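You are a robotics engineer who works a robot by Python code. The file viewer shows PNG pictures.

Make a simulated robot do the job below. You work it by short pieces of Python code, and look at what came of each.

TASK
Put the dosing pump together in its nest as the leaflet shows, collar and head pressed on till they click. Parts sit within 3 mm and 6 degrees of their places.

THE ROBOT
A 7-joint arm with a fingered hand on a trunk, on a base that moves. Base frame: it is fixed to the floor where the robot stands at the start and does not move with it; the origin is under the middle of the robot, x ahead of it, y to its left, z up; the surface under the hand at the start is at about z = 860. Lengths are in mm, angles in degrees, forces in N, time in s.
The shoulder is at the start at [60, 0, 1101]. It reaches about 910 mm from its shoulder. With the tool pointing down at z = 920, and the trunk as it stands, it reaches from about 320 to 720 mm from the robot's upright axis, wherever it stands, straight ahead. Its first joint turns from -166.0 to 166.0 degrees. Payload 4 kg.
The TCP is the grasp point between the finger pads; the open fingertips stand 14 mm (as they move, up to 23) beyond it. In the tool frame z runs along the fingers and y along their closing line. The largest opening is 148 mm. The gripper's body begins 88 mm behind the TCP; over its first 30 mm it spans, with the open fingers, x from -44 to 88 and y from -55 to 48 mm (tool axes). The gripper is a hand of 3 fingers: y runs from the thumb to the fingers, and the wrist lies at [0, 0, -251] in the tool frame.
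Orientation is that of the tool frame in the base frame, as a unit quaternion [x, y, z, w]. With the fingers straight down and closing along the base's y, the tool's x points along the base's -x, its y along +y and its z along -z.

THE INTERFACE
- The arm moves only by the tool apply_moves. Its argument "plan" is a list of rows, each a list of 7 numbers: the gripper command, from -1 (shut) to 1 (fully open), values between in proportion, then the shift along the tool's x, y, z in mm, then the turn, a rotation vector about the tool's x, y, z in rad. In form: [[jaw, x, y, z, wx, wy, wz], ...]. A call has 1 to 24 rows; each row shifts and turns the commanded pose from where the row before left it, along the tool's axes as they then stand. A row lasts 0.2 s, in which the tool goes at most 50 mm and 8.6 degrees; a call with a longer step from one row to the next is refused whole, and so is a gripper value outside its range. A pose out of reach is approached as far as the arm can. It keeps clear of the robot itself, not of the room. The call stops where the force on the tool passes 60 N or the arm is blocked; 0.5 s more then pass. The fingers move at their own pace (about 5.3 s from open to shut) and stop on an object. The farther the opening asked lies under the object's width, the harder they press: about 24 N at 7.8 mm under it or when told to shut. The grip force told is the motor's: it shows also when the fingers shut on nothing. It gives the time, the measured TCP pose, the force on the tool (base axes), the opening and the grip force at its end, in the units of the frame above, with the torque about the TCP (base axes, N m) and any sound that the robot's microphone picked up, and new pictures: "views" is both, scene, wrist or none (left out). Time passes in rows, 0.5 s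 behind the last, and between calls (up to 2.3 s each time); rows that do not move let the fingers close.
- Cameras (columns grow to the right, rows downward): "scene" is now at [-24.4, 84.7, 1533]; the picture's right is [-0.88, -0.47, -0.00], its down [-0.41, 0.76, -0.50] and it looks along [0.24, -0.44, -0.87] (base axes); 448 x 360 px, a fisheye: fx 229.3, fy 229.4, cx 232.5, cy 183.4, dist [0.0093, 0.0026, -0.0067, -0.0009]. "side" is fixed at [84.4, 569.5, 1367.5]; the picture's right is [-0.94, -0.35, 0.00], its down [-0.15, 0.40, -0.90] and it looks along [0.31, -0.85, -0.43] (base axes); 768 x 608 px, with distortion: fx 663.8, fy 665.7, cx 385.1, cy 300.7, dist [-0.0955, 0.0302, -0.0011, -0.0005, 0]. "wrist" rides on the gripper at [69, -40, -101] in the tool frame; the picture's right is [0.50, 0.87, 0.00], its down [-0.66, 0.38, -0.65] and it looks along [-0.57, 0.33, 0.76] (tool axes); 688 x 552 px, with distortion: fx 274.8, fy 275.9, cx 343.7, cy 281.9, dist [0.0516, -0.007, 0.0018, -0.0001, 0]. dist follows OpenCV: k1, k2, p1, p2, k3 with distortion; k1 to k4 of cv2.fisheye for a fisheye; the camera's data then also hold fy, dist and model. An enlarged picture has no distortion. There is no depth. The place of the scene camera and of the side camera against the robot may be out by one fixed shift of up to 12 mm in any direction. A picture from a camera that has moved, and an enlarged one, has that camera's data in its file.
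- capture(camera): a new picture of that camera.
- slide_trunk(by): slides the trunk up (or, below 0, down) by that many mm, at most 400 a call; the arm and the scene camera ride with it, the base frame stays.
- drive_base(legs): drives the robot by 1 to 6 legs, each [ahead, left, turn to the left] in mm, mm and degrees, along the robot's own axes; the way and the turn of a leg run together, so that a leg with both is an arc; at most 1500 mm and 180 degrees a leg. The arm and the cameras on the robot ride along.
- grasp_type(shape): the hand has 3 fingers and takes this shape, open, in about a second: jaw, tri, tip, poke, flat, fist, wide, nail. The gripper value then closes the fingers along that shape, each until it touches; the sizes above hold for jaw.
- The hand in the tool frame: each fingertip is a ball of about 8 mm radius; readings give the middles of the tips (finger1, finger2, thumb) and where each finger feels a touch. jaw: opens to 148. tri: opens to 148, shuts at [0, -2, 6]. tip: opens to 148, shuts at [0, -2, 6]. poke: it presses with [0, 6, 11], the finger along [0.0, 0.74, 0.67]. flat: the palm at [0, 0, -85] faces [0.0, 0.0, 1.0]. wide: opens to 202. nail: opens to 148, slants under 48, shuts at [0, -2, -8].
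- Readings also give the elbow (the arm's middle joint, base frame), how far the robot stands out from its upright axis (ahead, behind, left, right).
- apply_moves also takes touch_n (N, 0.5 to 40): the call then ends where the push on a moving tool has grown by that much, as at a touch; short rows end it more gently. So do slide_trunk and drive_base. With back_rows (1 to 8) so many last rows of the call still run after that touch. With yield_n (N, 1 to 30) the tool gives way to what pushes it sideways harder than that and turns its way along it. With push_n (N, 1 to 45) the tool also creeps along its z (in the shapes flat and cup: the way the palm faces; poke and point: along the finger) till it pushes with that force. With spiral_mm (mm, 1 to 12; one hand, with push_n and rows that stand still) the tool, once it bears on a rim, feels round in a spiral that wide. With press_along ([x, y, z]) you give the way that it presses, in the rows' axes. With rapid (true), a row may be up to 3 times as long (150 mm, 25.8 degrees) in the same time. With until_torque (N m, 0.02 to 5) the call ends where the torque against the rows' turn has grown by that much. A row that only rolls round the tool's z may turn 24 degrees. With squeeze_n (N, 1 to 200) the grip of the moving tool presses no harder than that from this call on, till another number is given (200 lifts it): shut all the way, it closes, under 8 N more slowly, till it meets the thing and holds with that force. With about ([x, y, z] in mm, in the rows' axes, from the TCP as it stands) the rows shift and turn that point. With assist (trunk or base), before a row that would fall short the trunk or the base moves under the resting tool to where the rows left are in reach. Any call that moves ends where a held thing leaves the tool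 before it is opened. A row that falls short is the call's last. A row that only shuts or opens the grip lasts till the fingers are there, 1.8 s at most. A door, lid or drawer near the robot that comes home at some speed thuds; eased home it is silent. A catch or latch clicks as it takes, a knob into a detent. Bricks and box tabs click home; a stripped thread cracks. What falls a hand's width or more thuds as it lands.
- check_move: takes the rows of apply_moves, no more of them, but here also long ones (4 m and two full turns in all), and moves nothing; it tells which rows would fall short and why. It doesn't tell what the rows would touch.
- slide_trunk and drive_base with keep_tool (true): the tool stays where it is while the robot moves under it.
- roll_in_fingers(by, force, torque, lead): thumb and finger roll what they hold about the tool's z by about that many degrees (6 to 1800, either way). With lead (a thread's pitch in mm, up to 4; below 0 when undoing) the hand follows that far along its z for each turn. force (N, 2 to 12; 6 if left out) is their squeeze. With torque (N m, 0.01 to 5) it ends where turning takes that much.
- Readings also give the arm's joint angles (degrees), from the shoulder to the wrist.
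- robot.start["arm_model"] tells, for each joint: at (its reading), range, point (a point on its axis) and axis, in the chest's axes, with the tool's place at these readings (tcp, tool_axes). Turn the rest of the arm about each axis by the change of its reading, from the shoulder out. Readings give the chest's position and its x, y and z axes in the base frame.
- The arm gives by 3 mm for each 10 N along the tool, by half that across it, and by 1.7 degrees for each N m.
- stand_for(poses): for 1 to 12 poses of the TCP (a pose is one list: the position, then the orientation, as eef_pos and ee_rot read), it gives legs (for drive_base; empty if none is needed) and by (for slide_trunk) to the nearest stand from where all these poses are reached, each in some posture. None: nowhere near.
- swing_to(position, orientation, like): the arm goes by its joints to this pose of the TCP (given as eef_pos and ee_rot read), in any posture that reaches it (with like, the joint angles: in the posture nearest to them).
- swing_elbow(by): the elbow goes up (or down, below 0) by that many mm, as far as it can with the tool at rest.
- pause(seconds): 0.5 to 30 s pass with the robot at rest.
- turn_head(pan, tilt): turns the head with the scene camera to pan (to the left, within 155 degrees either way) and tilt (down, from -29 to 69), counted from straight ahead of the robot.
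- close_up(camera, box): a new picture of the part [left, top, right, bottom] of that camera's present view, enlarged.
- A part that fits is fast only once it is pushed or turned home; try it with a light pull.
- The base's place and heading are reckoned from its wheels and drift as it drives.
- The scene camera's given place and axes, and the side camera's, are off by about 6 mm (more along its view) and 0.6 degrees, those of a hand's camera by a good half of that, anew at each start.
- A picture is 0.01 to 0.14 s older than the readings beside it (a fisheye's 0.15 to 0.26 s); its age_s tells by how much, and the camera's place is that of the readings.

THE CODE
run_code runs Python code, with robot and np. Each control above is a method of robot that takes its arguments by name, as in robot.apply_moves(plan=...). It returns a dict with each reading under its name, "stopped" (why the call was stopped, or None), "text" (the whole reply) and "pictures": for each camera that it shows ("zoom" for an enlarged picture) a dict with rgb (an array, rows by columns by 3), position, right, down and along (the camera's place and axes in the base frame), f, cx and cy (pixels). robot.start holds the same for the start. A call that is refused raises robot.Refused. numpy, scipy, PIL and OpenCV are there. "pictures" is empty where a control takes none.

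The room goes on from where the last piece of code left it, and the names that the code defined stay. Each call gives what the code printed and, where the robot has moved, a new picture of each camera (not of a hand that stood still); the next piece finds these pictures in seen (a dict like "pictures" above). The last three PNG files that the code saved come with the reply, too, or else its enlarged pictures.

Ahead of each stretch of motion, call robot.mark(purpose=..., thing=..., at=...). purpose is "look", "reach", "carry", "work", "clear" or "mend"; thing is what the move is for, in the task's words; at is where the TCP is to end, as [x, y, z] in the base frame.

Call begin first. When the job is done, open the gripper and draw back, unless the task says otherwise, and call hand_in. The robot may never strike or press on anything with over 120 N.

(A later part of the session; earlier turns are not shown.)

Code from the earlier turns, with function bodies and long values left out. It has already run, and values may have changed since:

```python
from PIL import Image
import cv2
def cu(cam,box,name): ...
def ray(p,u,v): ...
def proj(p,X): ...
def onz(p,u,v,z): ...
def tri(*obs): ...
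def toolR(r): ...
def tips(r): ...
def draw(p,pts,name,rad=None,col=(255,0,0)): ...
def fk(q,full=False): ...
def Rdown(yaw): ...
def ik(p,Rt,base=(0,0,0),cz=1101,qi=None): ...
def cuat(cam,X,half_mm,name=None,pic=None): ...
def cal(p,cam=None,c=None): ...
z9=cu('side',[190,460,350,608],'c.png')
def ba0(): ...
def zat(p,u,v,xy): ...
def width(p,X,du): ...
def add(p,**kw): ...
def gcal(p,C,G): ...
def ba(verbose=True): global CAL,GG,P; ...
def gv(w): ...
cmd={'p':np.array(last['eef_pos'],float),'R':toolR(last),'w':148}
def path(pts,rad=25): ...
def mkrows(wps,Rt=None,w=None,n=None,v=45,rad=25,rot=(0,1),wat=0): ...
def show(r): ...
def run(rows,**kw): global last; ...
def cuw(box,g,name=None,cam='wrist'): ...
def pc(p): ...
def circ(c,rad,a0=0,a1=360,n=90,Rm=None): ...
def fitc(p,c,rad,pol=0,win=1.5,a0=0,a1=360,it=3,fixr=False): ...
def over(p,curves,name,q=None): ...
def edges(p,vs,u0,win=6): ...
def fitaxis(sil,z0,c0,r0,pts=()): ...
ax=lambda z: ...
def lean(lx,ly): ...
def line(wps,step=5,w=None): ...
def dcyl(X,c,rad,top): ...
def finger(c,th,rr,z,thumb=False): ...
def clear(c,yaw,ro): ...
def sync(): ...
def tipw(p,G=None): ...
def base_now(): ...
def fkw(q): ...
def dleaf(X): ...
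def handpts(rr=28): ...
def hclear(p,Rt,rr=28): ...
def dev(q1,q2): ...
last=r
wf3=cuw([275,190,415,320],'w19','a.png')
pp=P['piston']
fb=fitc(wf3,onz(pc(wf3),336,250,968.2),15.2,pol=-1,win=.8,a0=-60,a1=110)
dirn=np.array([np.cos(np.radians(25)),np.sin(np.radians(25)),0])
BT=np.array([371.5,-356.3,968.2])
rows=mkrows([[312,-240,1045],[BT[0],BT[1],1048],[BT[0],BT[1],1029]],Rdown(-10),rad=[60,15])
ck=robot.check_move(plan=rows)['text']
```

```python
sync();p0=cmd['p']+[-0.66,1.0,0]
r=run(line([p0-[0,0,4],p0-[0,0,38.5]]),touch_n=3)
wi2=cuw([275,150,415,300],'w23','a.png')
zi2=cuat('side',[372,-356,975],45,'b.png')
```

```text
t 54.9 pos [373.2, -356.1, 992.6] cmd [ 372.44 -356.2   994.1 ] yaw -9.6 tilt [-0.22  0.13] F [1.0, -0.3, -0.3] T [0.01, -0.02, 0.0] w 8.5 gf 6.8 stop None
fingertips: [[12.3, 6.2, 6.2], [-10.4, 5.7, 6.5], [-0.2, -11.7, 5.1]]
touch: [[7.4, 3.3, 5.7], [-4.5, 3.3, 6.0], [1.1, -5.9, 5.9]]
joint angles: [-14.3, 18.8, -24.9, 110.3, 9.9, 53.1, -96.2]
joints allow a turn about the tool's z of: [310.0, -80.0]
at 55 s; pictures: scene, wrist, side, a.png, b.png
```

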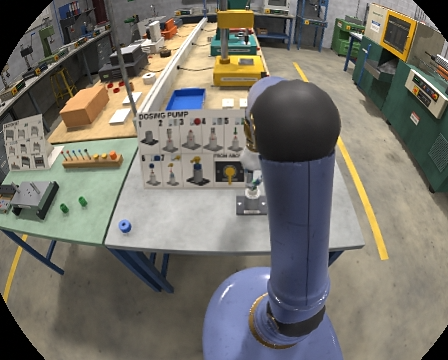

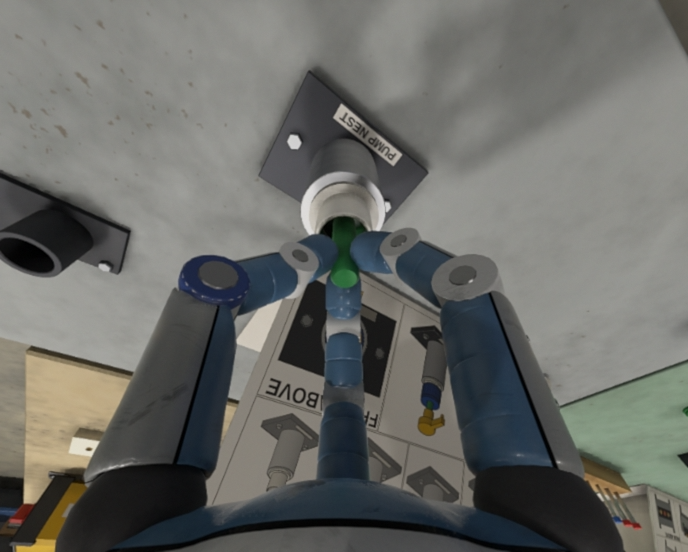

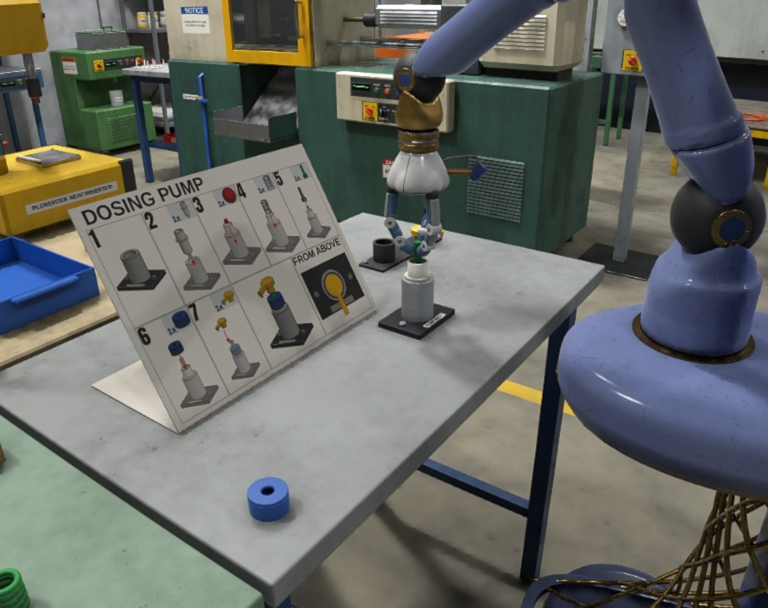

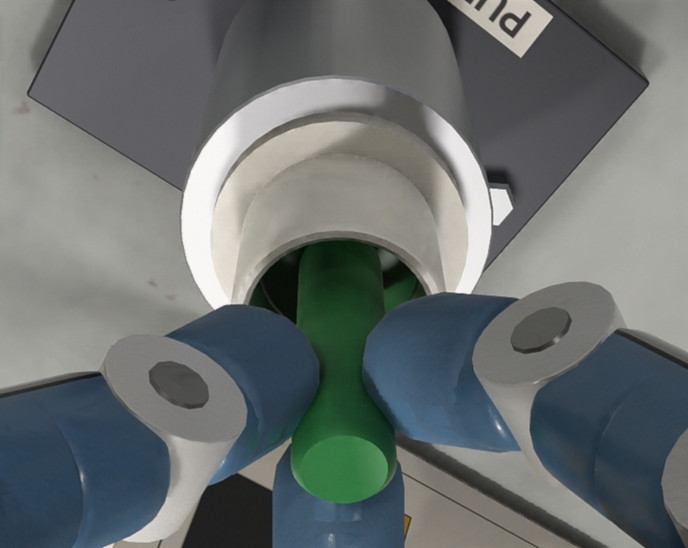

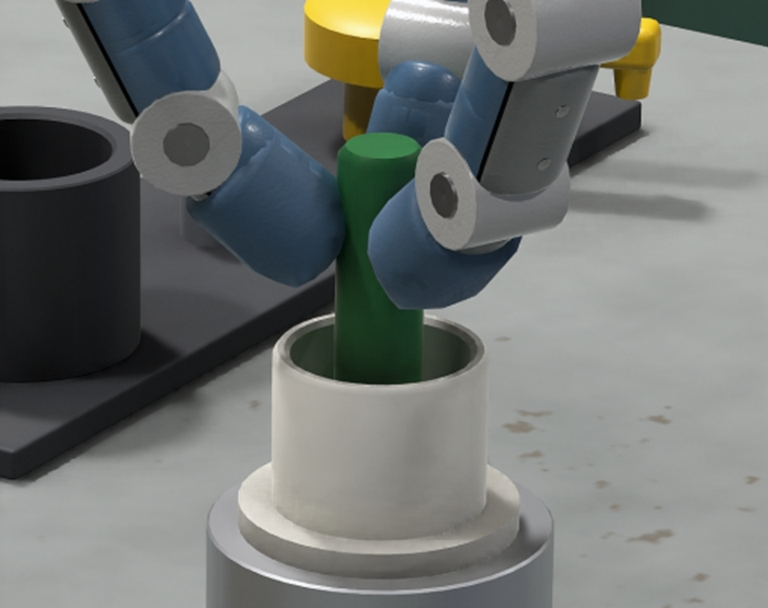

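```python
sync();cmd['p']=np.array([372,-356.2,993])
robot.mark(purpose='clear',thing='piston',at=[372,-356,1030])
r=run([[gv(28),0,0,0,0,0,0]])
wi3=cuw([275,170,415,320],'w24')
cp=P['collar'];print(cp)
rows=mkrows([[372,-356.2,1045],[cp[0]-4,cp[1]-15,975],[cp[0],cp[1],908]],Rdown(-5),w=64,rad=[25,60])
ck=robot.check_move(plan=rows)['text'];print(len(rows),ck)
robot.mark(purpose='reach',thing='collar',at=[cp[0],cp[1],881])
if ck.startswith('every'):
    r=run(rows)
    wj1=cuw([250,165,440,335],'w25','a.png')
    zj1=cuat('side',cp,50,'b.png')
    zj2=cuat('side',[372,-356,975],45,'c.png')
```

```text
t 56.2 pos [373.2, -356.0, 992.4] cmd [ 372.  -356.2  993. ] yaw -9.6 tilt [-0.22  0.13] F [0.3, 0.2, -0.4] T [-0.03, 0.0, 0.01] w 26.0 gf 0.0 stop None
mean force: [0.01, -0.19, 0.17]
fingertips: [[19.7, 11.4, 5.9], [-19.0, 11.4, 5.8], [0.5, -21.1, 6.3]]
joint angles: [-14.3, 18.8, -24.9, 110.3, 9.9, 53.1, -96.2]
joints allow a turn about the tool's z of: [310.0, -80.0]
[387.22 110.36 885.09]
17 every row is in reach
fingertips at the last pose, as now bent (base frame): [[371.0, 123.0, 900.0], [409.0, 120.0, 900.0], [387.0, 90.0, 900.0]]
t 60.1 pos [390.8, 109.5, 905.3] cmd [387.22 110.36 908.  ] yaw -5.5 tilt [ 0.1  -0.23] F [0.8, -0.5, 0.2] T [0.01, -0.01, -0.02] w 64.4 gf 0.1 stop None
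fingertips: [[35.2, 20.0, 5.9], [-35.4, 19.5, 6.6], [-0.1, -40.4, 6.1]]
joint angles: [-50.2, 53.8, -10.9, 64.1, 9.5, 63.0, -45.5]
joints allow a turn about the tool's z of: [240.0, -150.0]
at 60 s; pictures: scene, wrist, side, a.png, b.png, c.png
```

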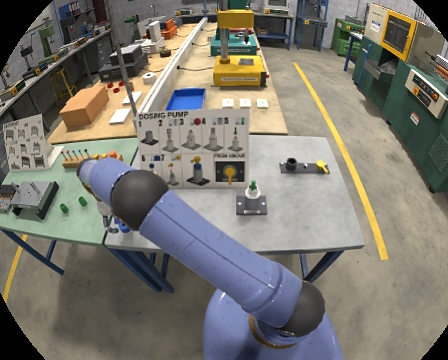

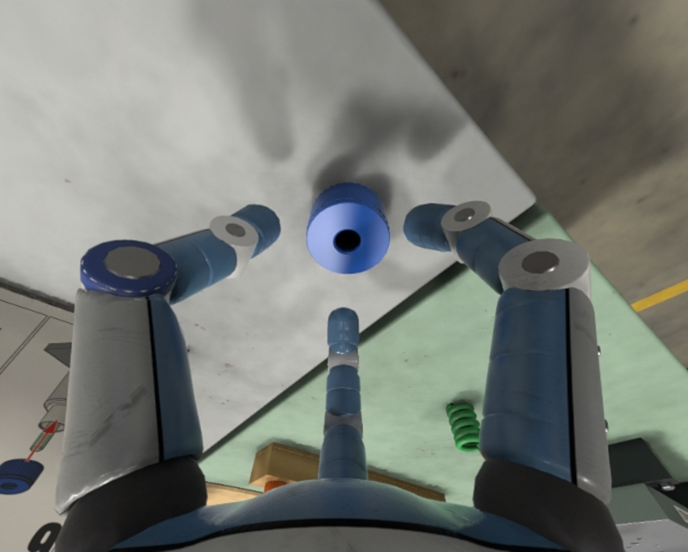

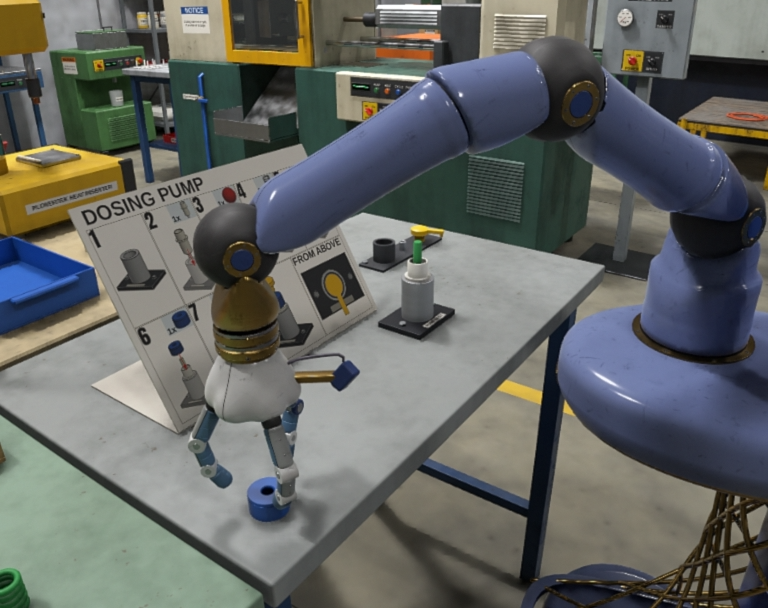

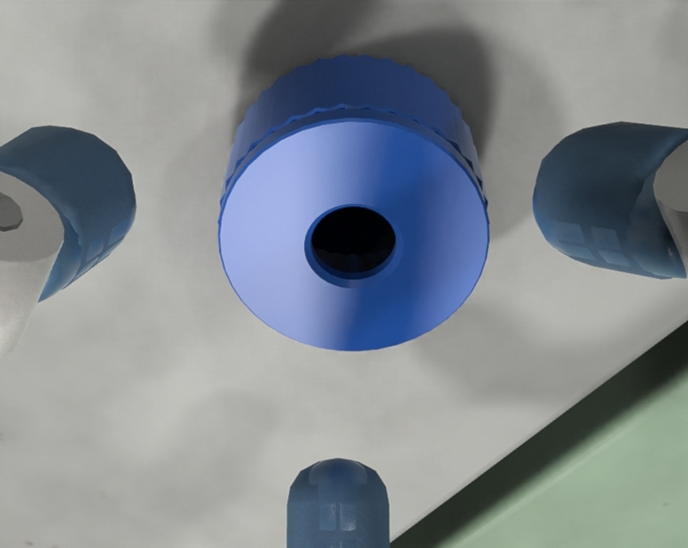

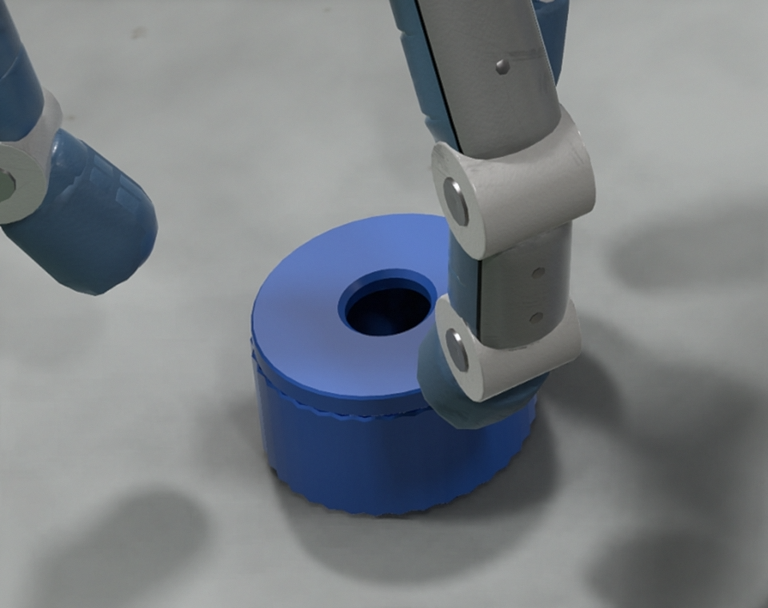

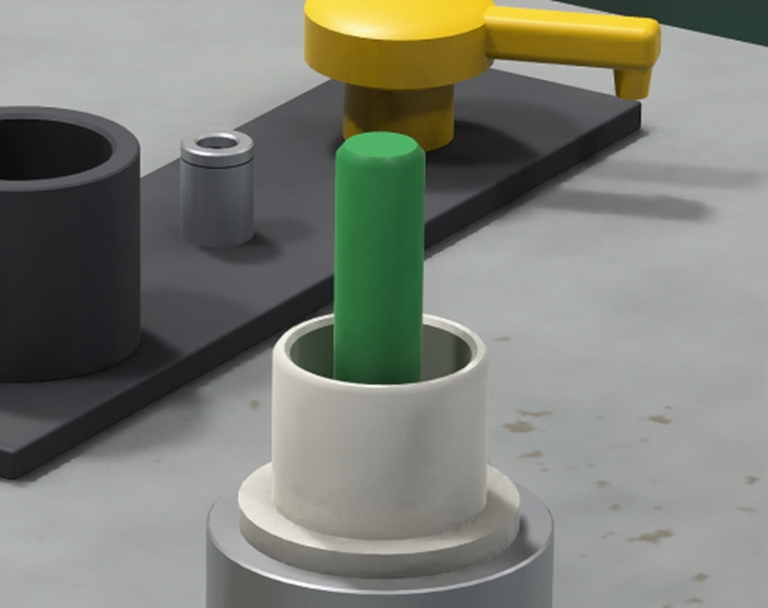

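```python
f=fitc(wj1,onz(pc(wj1),354,246,885),21.8,win=1.2,a0=-70,a1=120);print(f)
add(wj1,collar=f[3]);add(zj1,collar=(387,302))
ba(False);T_=tipw(wj1);print('tcp',T_([0,0,0]),'collar',P['collar'],GG['w25'])
print(fitc(wj1,P['collar'],21.8,win=1.2,a0=-70,a1=120), fitc(z9,P['collar'],21.8,win=1.,a0=200,a1=380))
tp=np.array([T_(t) for t in last['fingertips']]);draw(pc(zj1),tp,'a.png',8)
print('stem top',zat(pc(zj2),380.5,144,P['nest']),zat(pc(zj2),380.5,349,P['nest']))
```

```text
(array([386.44, 110.77, 885.  ]), np.float64(21.373676465910084), 0.061890632707967796, array([354.17, 245.95]))
  resid c1 wrist w0 [-0.42  3.13]
  resid c2 wrist w0 [-2.88  1.26]
  resid c3 side None [-0.08 -2.38]
  resid tcL scene s1 [2.27 0.25]
rms 0.6731174561341334
tcp [391.24 109.3  905.43] collar [386.9  110.55 884.9 ] [ 0.42 -0.19  0.12 -0.   -0.01 -0.  ]
(array([386.81, 110.32, 884.9 ]), np.float64(21.622677488685643), 0.050494026819308147, array([353.02, 245.03])) (array([386.68, 110.91, 884.9 ]), np.float64(21.649859630433355), 0.0541897143464638, array([380.5, 123.2]))
stem top [ 372.26 -355.97 1000.19] [ 371.79 -356.12  967.89]
at 60 s; pictures: a.png
```

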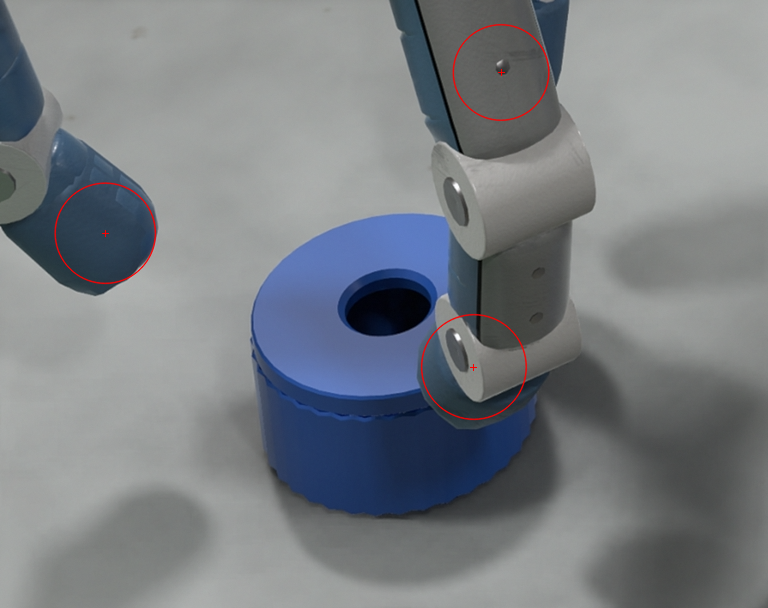

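```python
sync();p0=cmd['p']+[-4.4,1.1,0]
robot.mark(purpose='reach',thing='collar',at=[p0[0],p0[1],881])
r=run(mkrows([p0-[0,0,9],p0-[0,0,24.3]],n=4,rad=5,w=54)+[[-1,0,0,0,0,0,0]],squeeze_n=15)
wj2=cuw([250,165,440,335],'w26','a.png')
zj3=cuat('side',cp,50,'b.png')
```

```text
t 62.7 pos [386.2, 112.1, 881.1] cmd [386.4 110.6 881. ] yaw -5.5 tilt [ 0.22 -0.24] F [-0.1, -0.2, 0.2] T [0.02, -0.03, 0.02] w 38.9 gf 15.5 stop None
fingertips: [[23.6, 14.2, 4.4], [-22.9, 13.8, 4.9], [-0.6, -24.9, 4.7]]
touch: [[19.7, 11.7, 5.0], [-17.7, 11.0, 4.8], [0.0, -19.4, 5.1]]
joint angles: [-50.5, 55.5, -10.4, 65.3, 9.6, 60.0, -45.2]
joints allow a turn about the tool's z of: [240.0, -150.0]
at 63 s; pictures: scene, wrist, side, a.png, b.png
```

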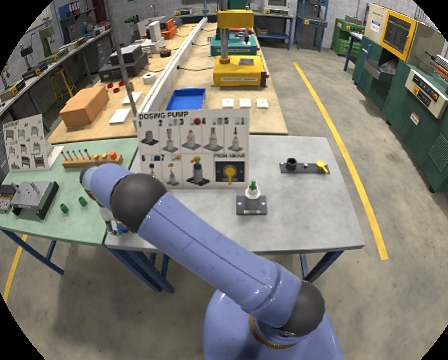

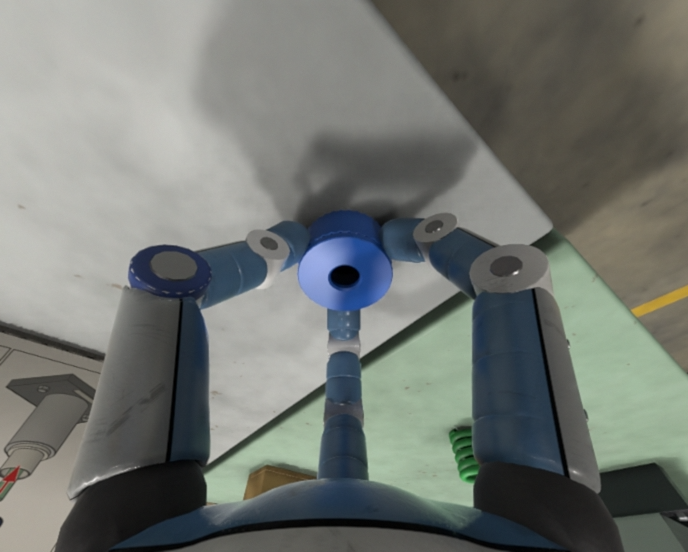

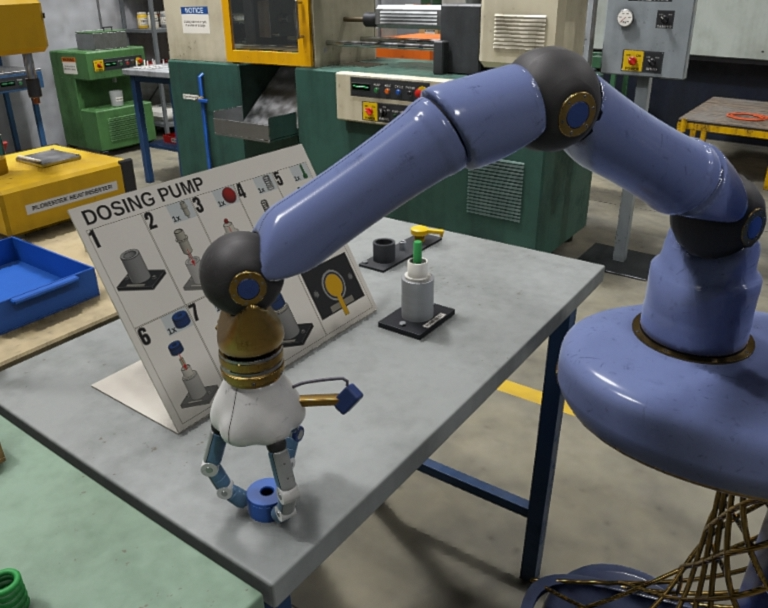

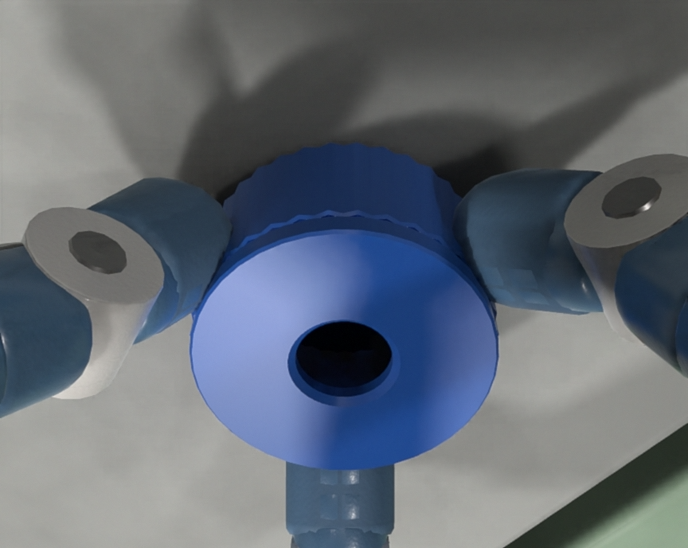

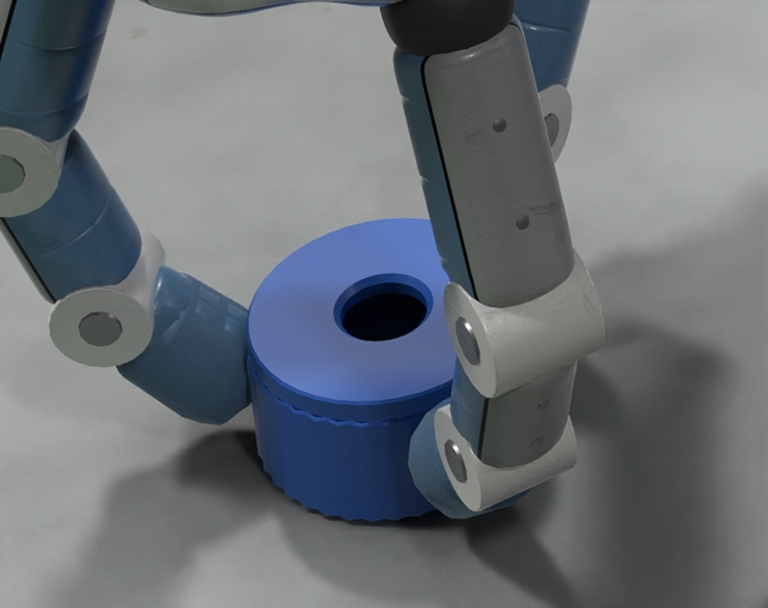

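```python
cmd['p']=np.array([387.22,110.36,908])+[-4.4,1.1,-24.3];cmd['R']=Rdown(-5)
rows=mkrows([cmd['p']+[0,-8,80],[373,-270,1050],[371.5,-357.4,1050],[371.5,-357.4,1028]],Rdown(-10),rad=[55,50,20])
ck=robot.check_move(plan=rows)['text'];print(len(rows),ck)
robot.mark(purpose='carry',thing='collar',at=[371.5,-357.4,970])
if ck.startswith('every'):
    r=run(rows)
    wk1=cuw([250,140,440,320],'w27','a.png')
    zk1=cuat('side',[372,-356,995],55,'b.png')
    sk1=cuat('scene',[372,-356,990],50,'c.png');sk1['g']='s1'
```

```text
17 every row is in reach
fingertips at the last pose, as now bent (base frame): [[350.0, -338.0, 1023.0], [396.0, -347.0, 1023.0], [367.0, -381.0, 1023.0]]
t 66.6 pos [370.2, -354.7, 1029.4] cmd [ 371.5 -357.4 1028. ] yaw -10.2 tilt [ 0.2  -0.36] F [0.0, -0.4, -0.5] T [0.0, 0.02, 0.0] w 38.8 gf 14.8 stop None
fingertips: [[22.5, 13.9, 5.1], [-23.4, 13.6, 5.2], [-0.6, -24.9, 4.7]]
touch: [[18.8, 11.4, 5.2], [-19.5, 11.1, 6.0], [-0.3, -19.8, 5.2]]
joint angles: [-17.0, 15.2, -27.5, 108.1, 8.0, 58.3, -94.0]
joints allow a turn about the tool's z of: [310.0, -80.0]
at 67 s; pictures: scene, wrist, side, a.png, b.png, c.png
```

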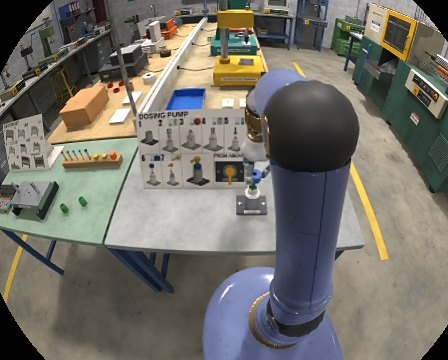

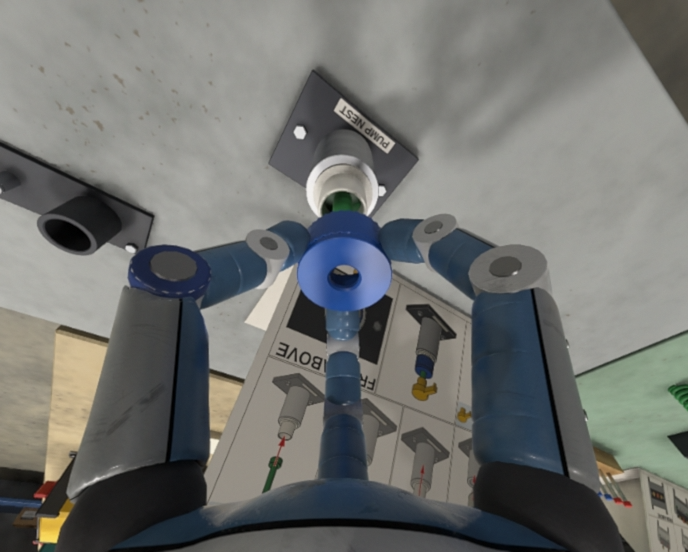

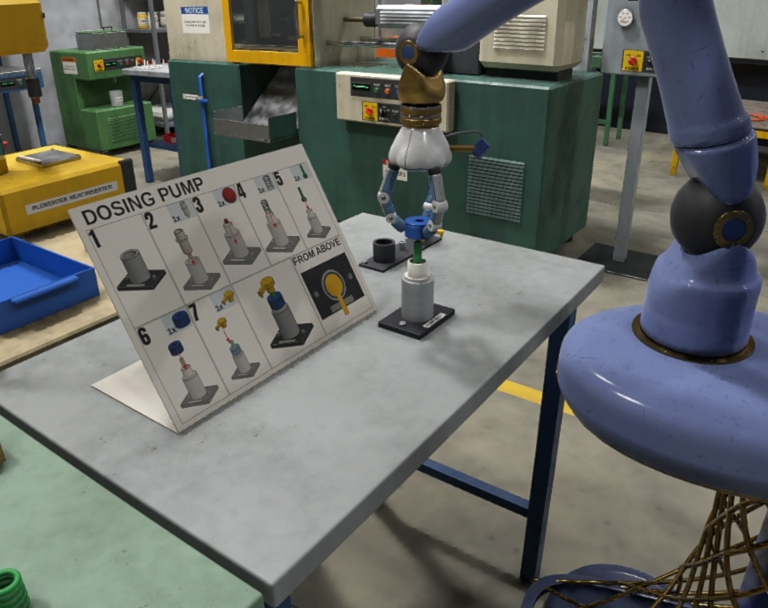

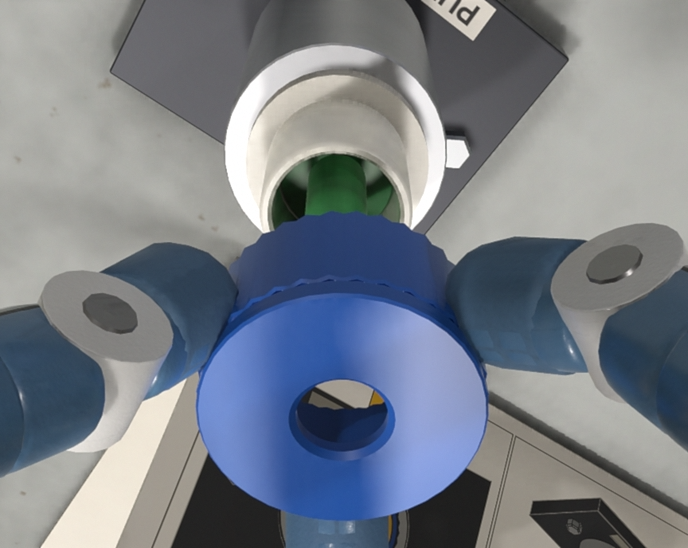

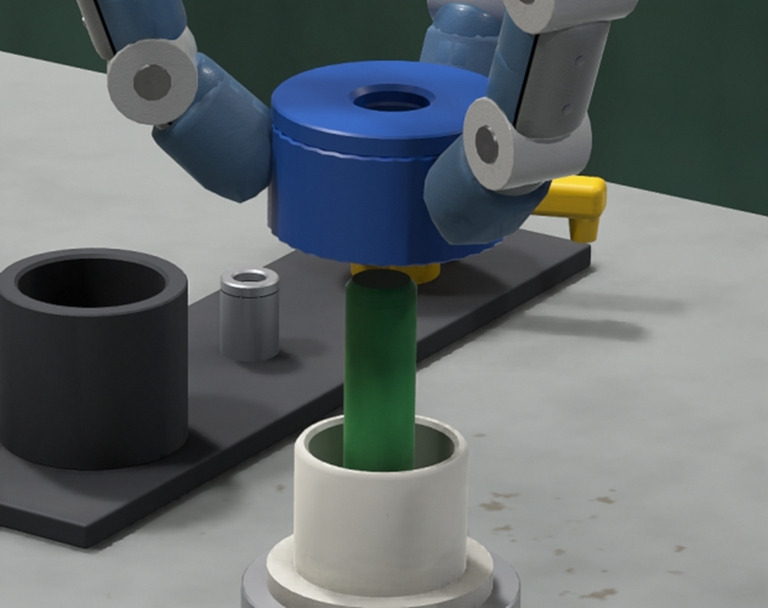

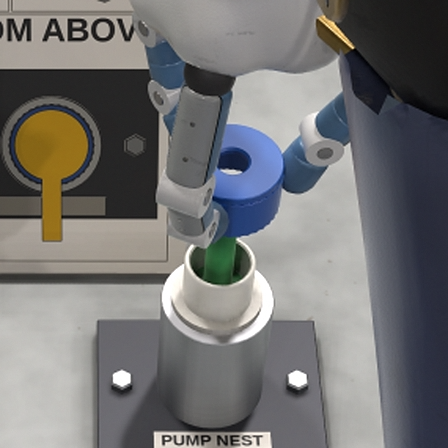

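```python
def lat(p,X,u,v):
    q=pc(p);Y=zat(q,u,v,X);o=q['position'];d=(X-o)[:2];d/=np.linalg.norm(d);nn=np.array([d[1],-d[0]]);return nn,nn@(Y-X)[:2],Y[2]
def offs(pairs,X):
    A=[];b=[]
    for p,h,t in pairs:
        nn,a,za=lat(p,X,*h);_,c,zc=lat(p,X,*t);A.append(nn);b.append(a-c);print(p['cam'],nn,round(a-c,2),'z',round(za,1),round(zc,1))
    return np.linalg.lstsq(np.array(A),np.array(b),rcond=None)[0]
e=offs([(zk1,(392,98),(381,279)),(wk1,(342.3,420),(336,205))],BT);print(e)
e2=offs([(sk1,(233.5,159),(220.5,250)),(zk1,(392,98),(381,279))],BT);print(e2)
print(edges(zk1,[140,180,215],[271,269,268],4),edges(zk1,[98],[272],4),edges(zk1,[98],[350],4),edges(zk1,[98],[434],4))
```

```text
side [-0.95 -0.3 ] 1.45 z 1034.6 1000.1
wrist [ 0.31 -0.95] -1.54 z 1032.2 959.5
[-1.84  1.03]
scene [-0.38 -0.92] 1.61 z 1033.9 974.1
side [-0.95 -0.3 ] 1.45 z 1034.6 1000.1
[-1.12 -1.28]
[(np.float64(272.0), 140), (np.float64(270.25), 180), (np.float64(267.0), 215)] [(np.float64(270.75), 98)] [(np.float64(354.0), 98)] [(np.float64(435.0), 98)]
at 67 s; pictures: none, as the robot has not moved
```

```python
sync();p0=cmd['p']+[1.65,-0.4,0]
r=run(mkrows([p0-[0,0,7],p0-[0,0,25]],n=4,rad=4))
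wk2=cuw([280,200,410,320],'w28','a.png')
zk2=cuat('side',[372,-356,990],40,'b.png')
sk2=cuat('scene',[372,-356,990],50);sk2['g']='s1'
Image.fromarray(cv2.resize(sk2['rgb'],None,fx=2,fy=2,interpolation=cv2.INTER_CUBIC)).save('c.png')
```

```text
t 67.6 pos [374.0, -355.6, 1003.5] cmd [ 371.85 -355.1  1004.4 ] yaw -10.2 tilt [ 0.22 -0.13] F [-0.5, 1.0, -0.1] T [-0.02, 0.04, 0.03] w 38.8 gf 14.7 stop None
fingertips: [[22.5, 13.9, 5.1], [-23.4, 13.6, 5.2], [-0.6, -24.9, 4.7]]
touch: [[19.4, 10.3, 6.0], [-19.5, 10.7, 5.1], [-0.2, -19.5, 4.3]]
joint angles: [-16.0, 17.8, -26.7, 109.7, 9.4, 54.4, -95.1]
joints allow a turn about the tool's z of: [310.0, -80.0]
at 68 s; pictures: scene, wrist, side, a.png, b.png, c.png
```

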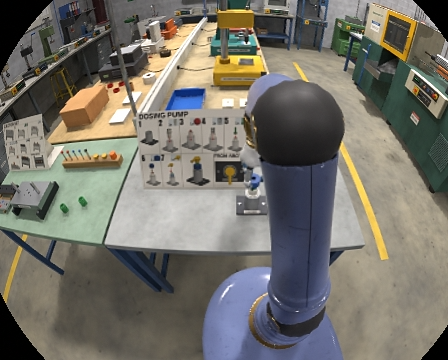

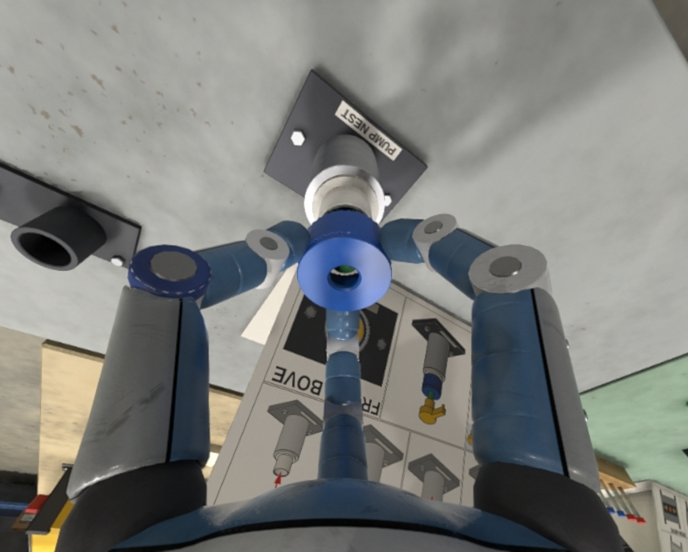

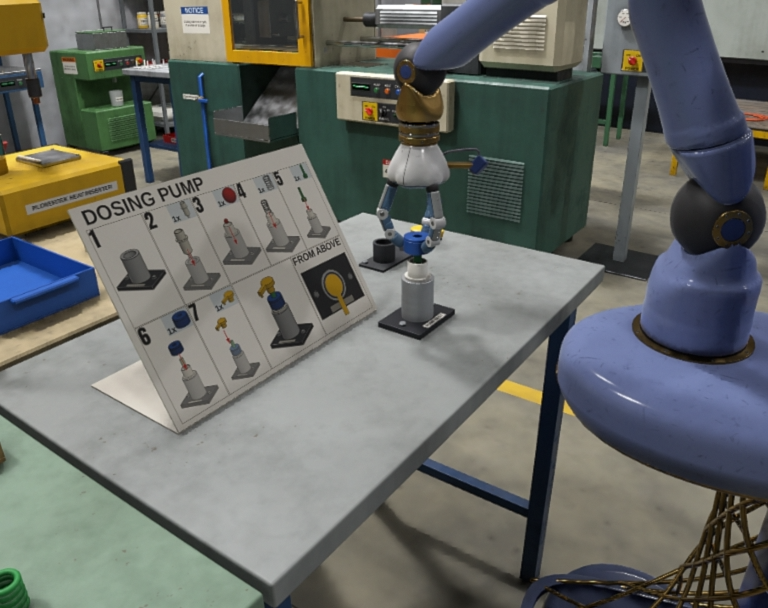

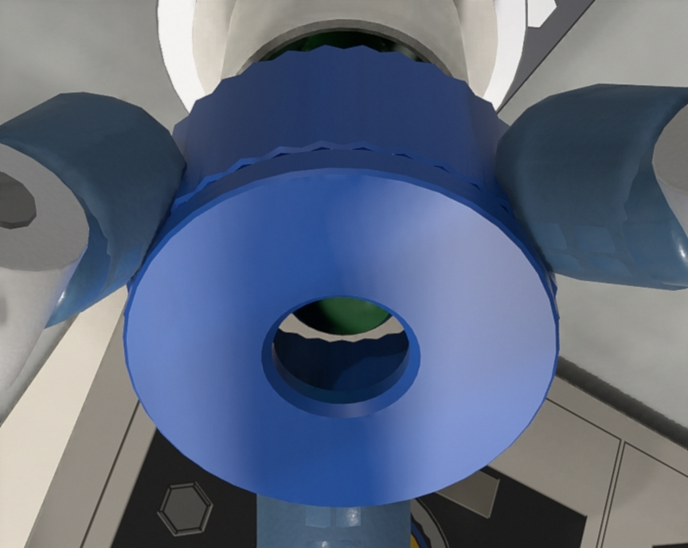

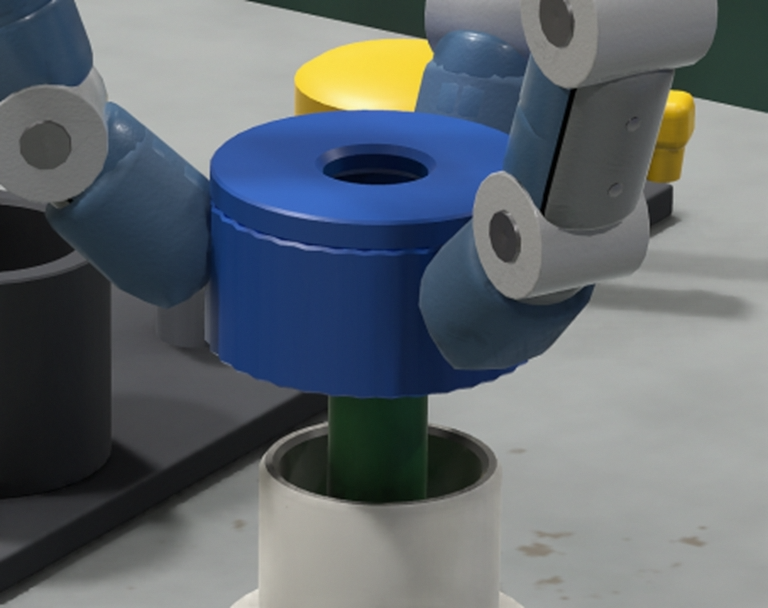

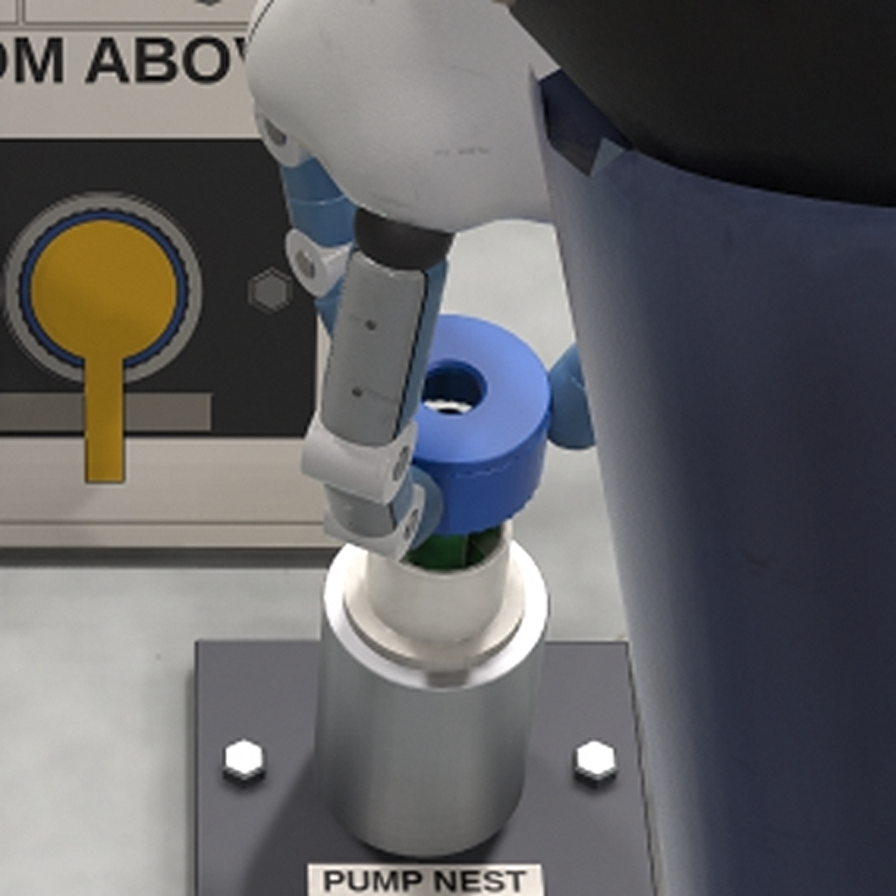

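```python
sync();p0=cmd['p']+[-0.7,-0.2,0]
r=run(line([p0-[0,0,2],p0-[0,0,39]],step=4.7),touch_n=5)
wk3=cuw([260,180,430,350],'w29','a.png')
zk3=cuat('side',[372,-356,970],40,'b.png')
```

```text
t 70.2 pos [371.7, -357.5, 966.9] cmd [ 371.7 -357.5  966.9] yaw -10.2 tilt [ 0.33 -0.14] F [0.0, 0.4, -0.7] T [0.01, 0.0, 0.01] w 38.8 gf 14.7 stop stopped in row 9: the force on the tool changed by as much as was asked; the commanded pose now lies on the row's line, as far along as the tool got
fingertips: [[22.5, 13.9, 5.1], [-23.4, 13.6, 5.2], [-0.6, -24.9, 4.7]]
touch: [[19.0, 11.5, 5.1], [-19.3, 10.3, 4.7], [0.4, -19.7, 4.8]]
joint angles: [-14.3, 21.1, -25.2, 112.5, 11.5, 48.5, -97.1]
joints allow a turn about the tool's z of: [310.0, -90.0]
heard: snap
stopped in row 9: the force on the tool changed by as much as was asked; the commanded pose now lies on the row's line, as far along as the tool got
at 70 s; pictures: scene, wrist, side, a.png, b.png
```

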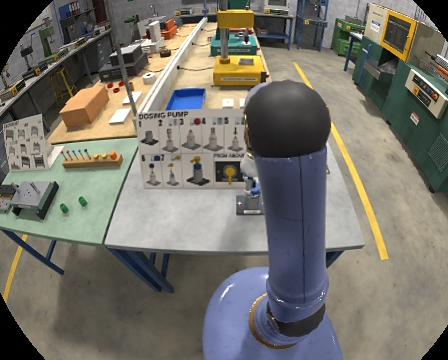

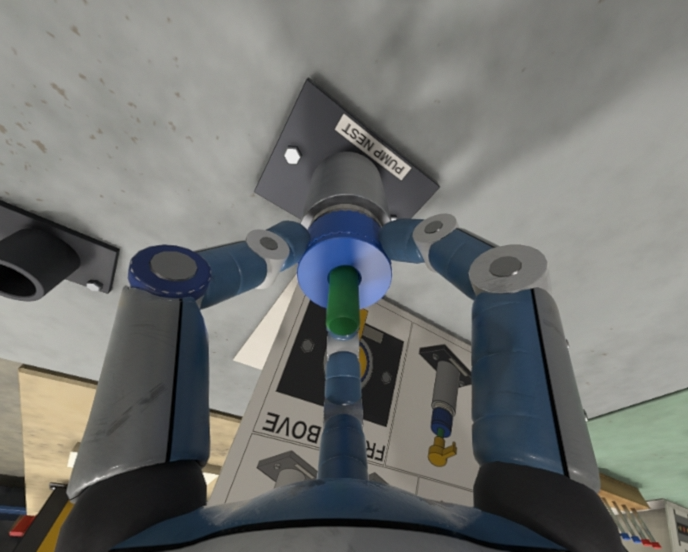

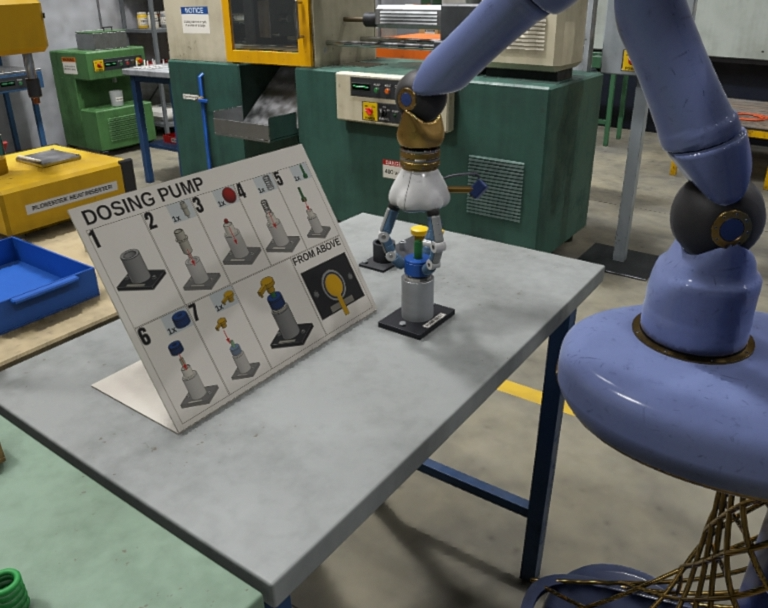

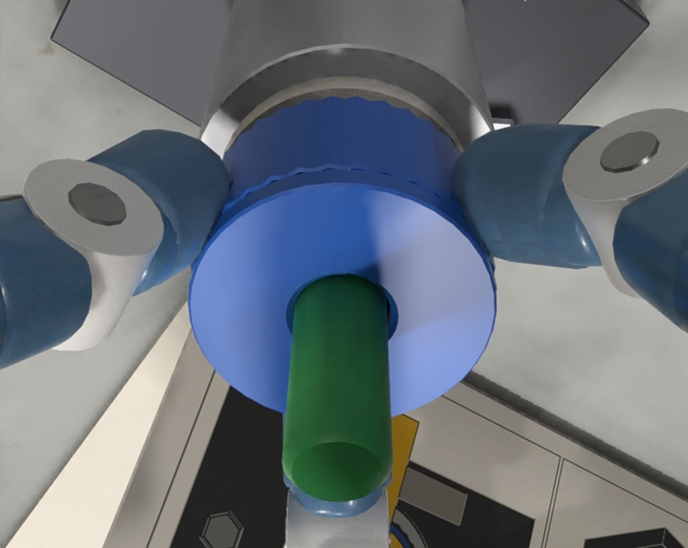

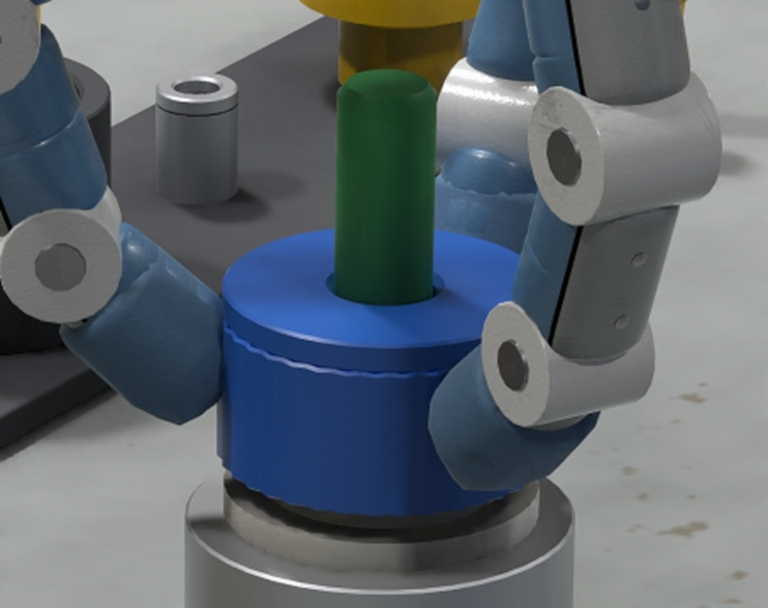

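```python
sync()
robot.mark(purpose='work',thing='collar',at=[371.7,-357,965])
r=run(line([cmd['p']-[0,0,6]],step=2),touch_n=10)
zk4=cuat('side',[372,-356,970],40,'a.png')
print('collar top',zat(pc(zk3),385,287,BT))
```

```text
t 71.5 pos [371.2, -357.5, 965.6] cmd [ 371.2 -357.5  965.6] yaw -10.2 tilt [ 0.33 -0.14] F [0.2, 1.0, 3.0] T [0.04, 0.0, 0.01] w 38.9 gf 15.0 stop stopped in row 3: the force on the tool changed by as much as was asked; the commanded pose now lies on the row's line, as far along as the tool got
fingertips: [[22.5, 13.9, 5.1], [-23.4, 13.6, 5.2], [-0.6, -24.9, 4.7]]
touch: [[19.1, 10.8, 4.9], [-18.9, 10.8, 4.7], [-0.4, -20.0, 5.6]]
joint angles: [-14.2, 21.1, -25.0, 112.6, 11.5, 48.3, -97.1]
joints allow a turn about the tool's z of: [310.0, -90.0]
stopped in row 3: the force on the tool changed by as much as was asked; the commanded pose now lies on the row's line, as far along as the tool got
collar top [ 371.27 -356.37  972.34]
at 72 s; pictures: scene, wrist, side, a.png
```

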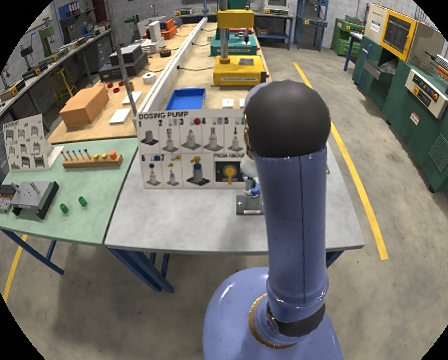

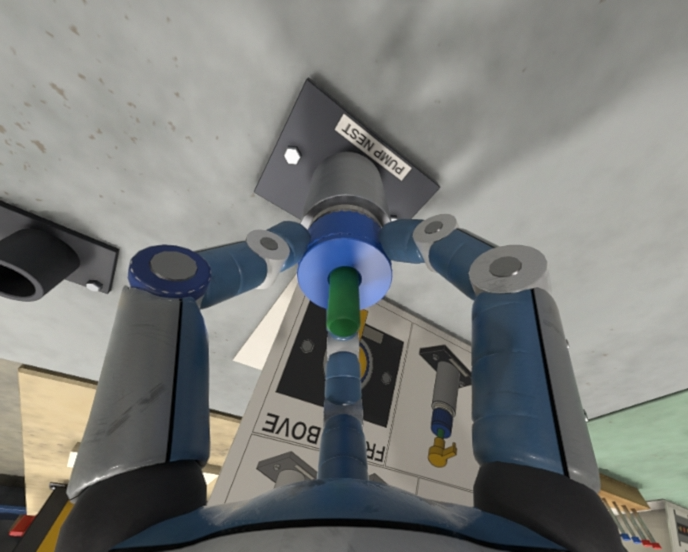

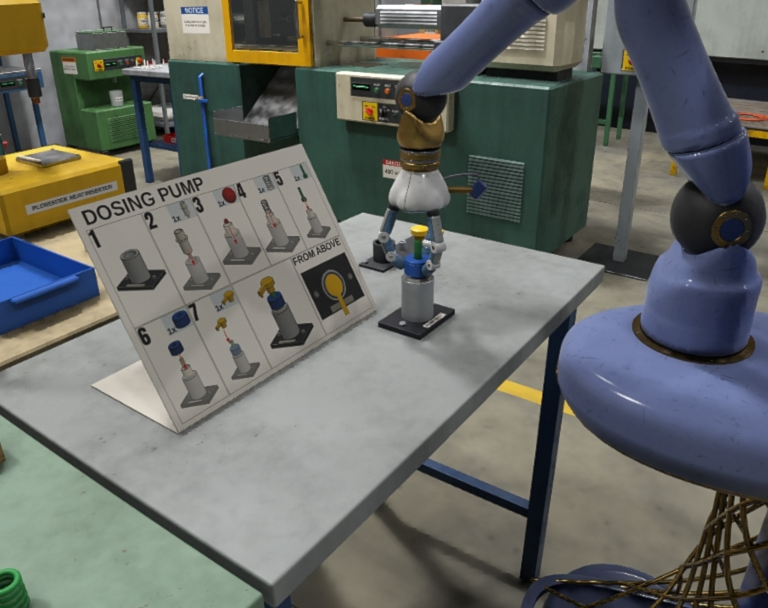

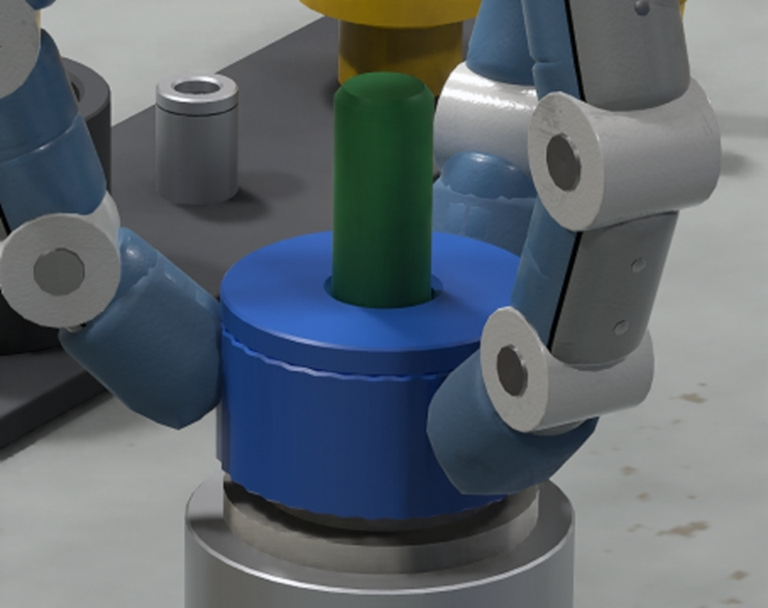

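```python
sync()
robot.mark(purpose='work',thing='collar',at=[371.2,-357.5,969.5])
r=run(line([cmd['p']+[0,0,4]],step=2))
zk5=cuat('side',[372,-356,970],40,'a.png')
```

```text
t 72.2 pos [370.4, -358.2, 966.7] cmd [ 371.2 -357.5  969.6] yaw -10.2 tilt [ 0.33 -0.14] F [-0.3, -0.3, 0.3] T [0.01, -0.03, 0.03] w 38.8 gf 15.4 stop None
fingertips: [[22.5, 13.9, 5.1], [-23.4, 13.6, 5.2], [-0.6, -24.9, 4.7]]
touch: [[18.9, 10.7, 4.7], [-19.1, 11.0, 4.6], [0.6, -20.1, 5.3]]
joint angles: [-14.3, 20.9, -25.1, 112.6, 11.3, 48.6, -96.9]
joints allow a turn about the tool's z of: [310.0, -90.0]
at 72 s; pictures: scene, wrist, side, a.png
```

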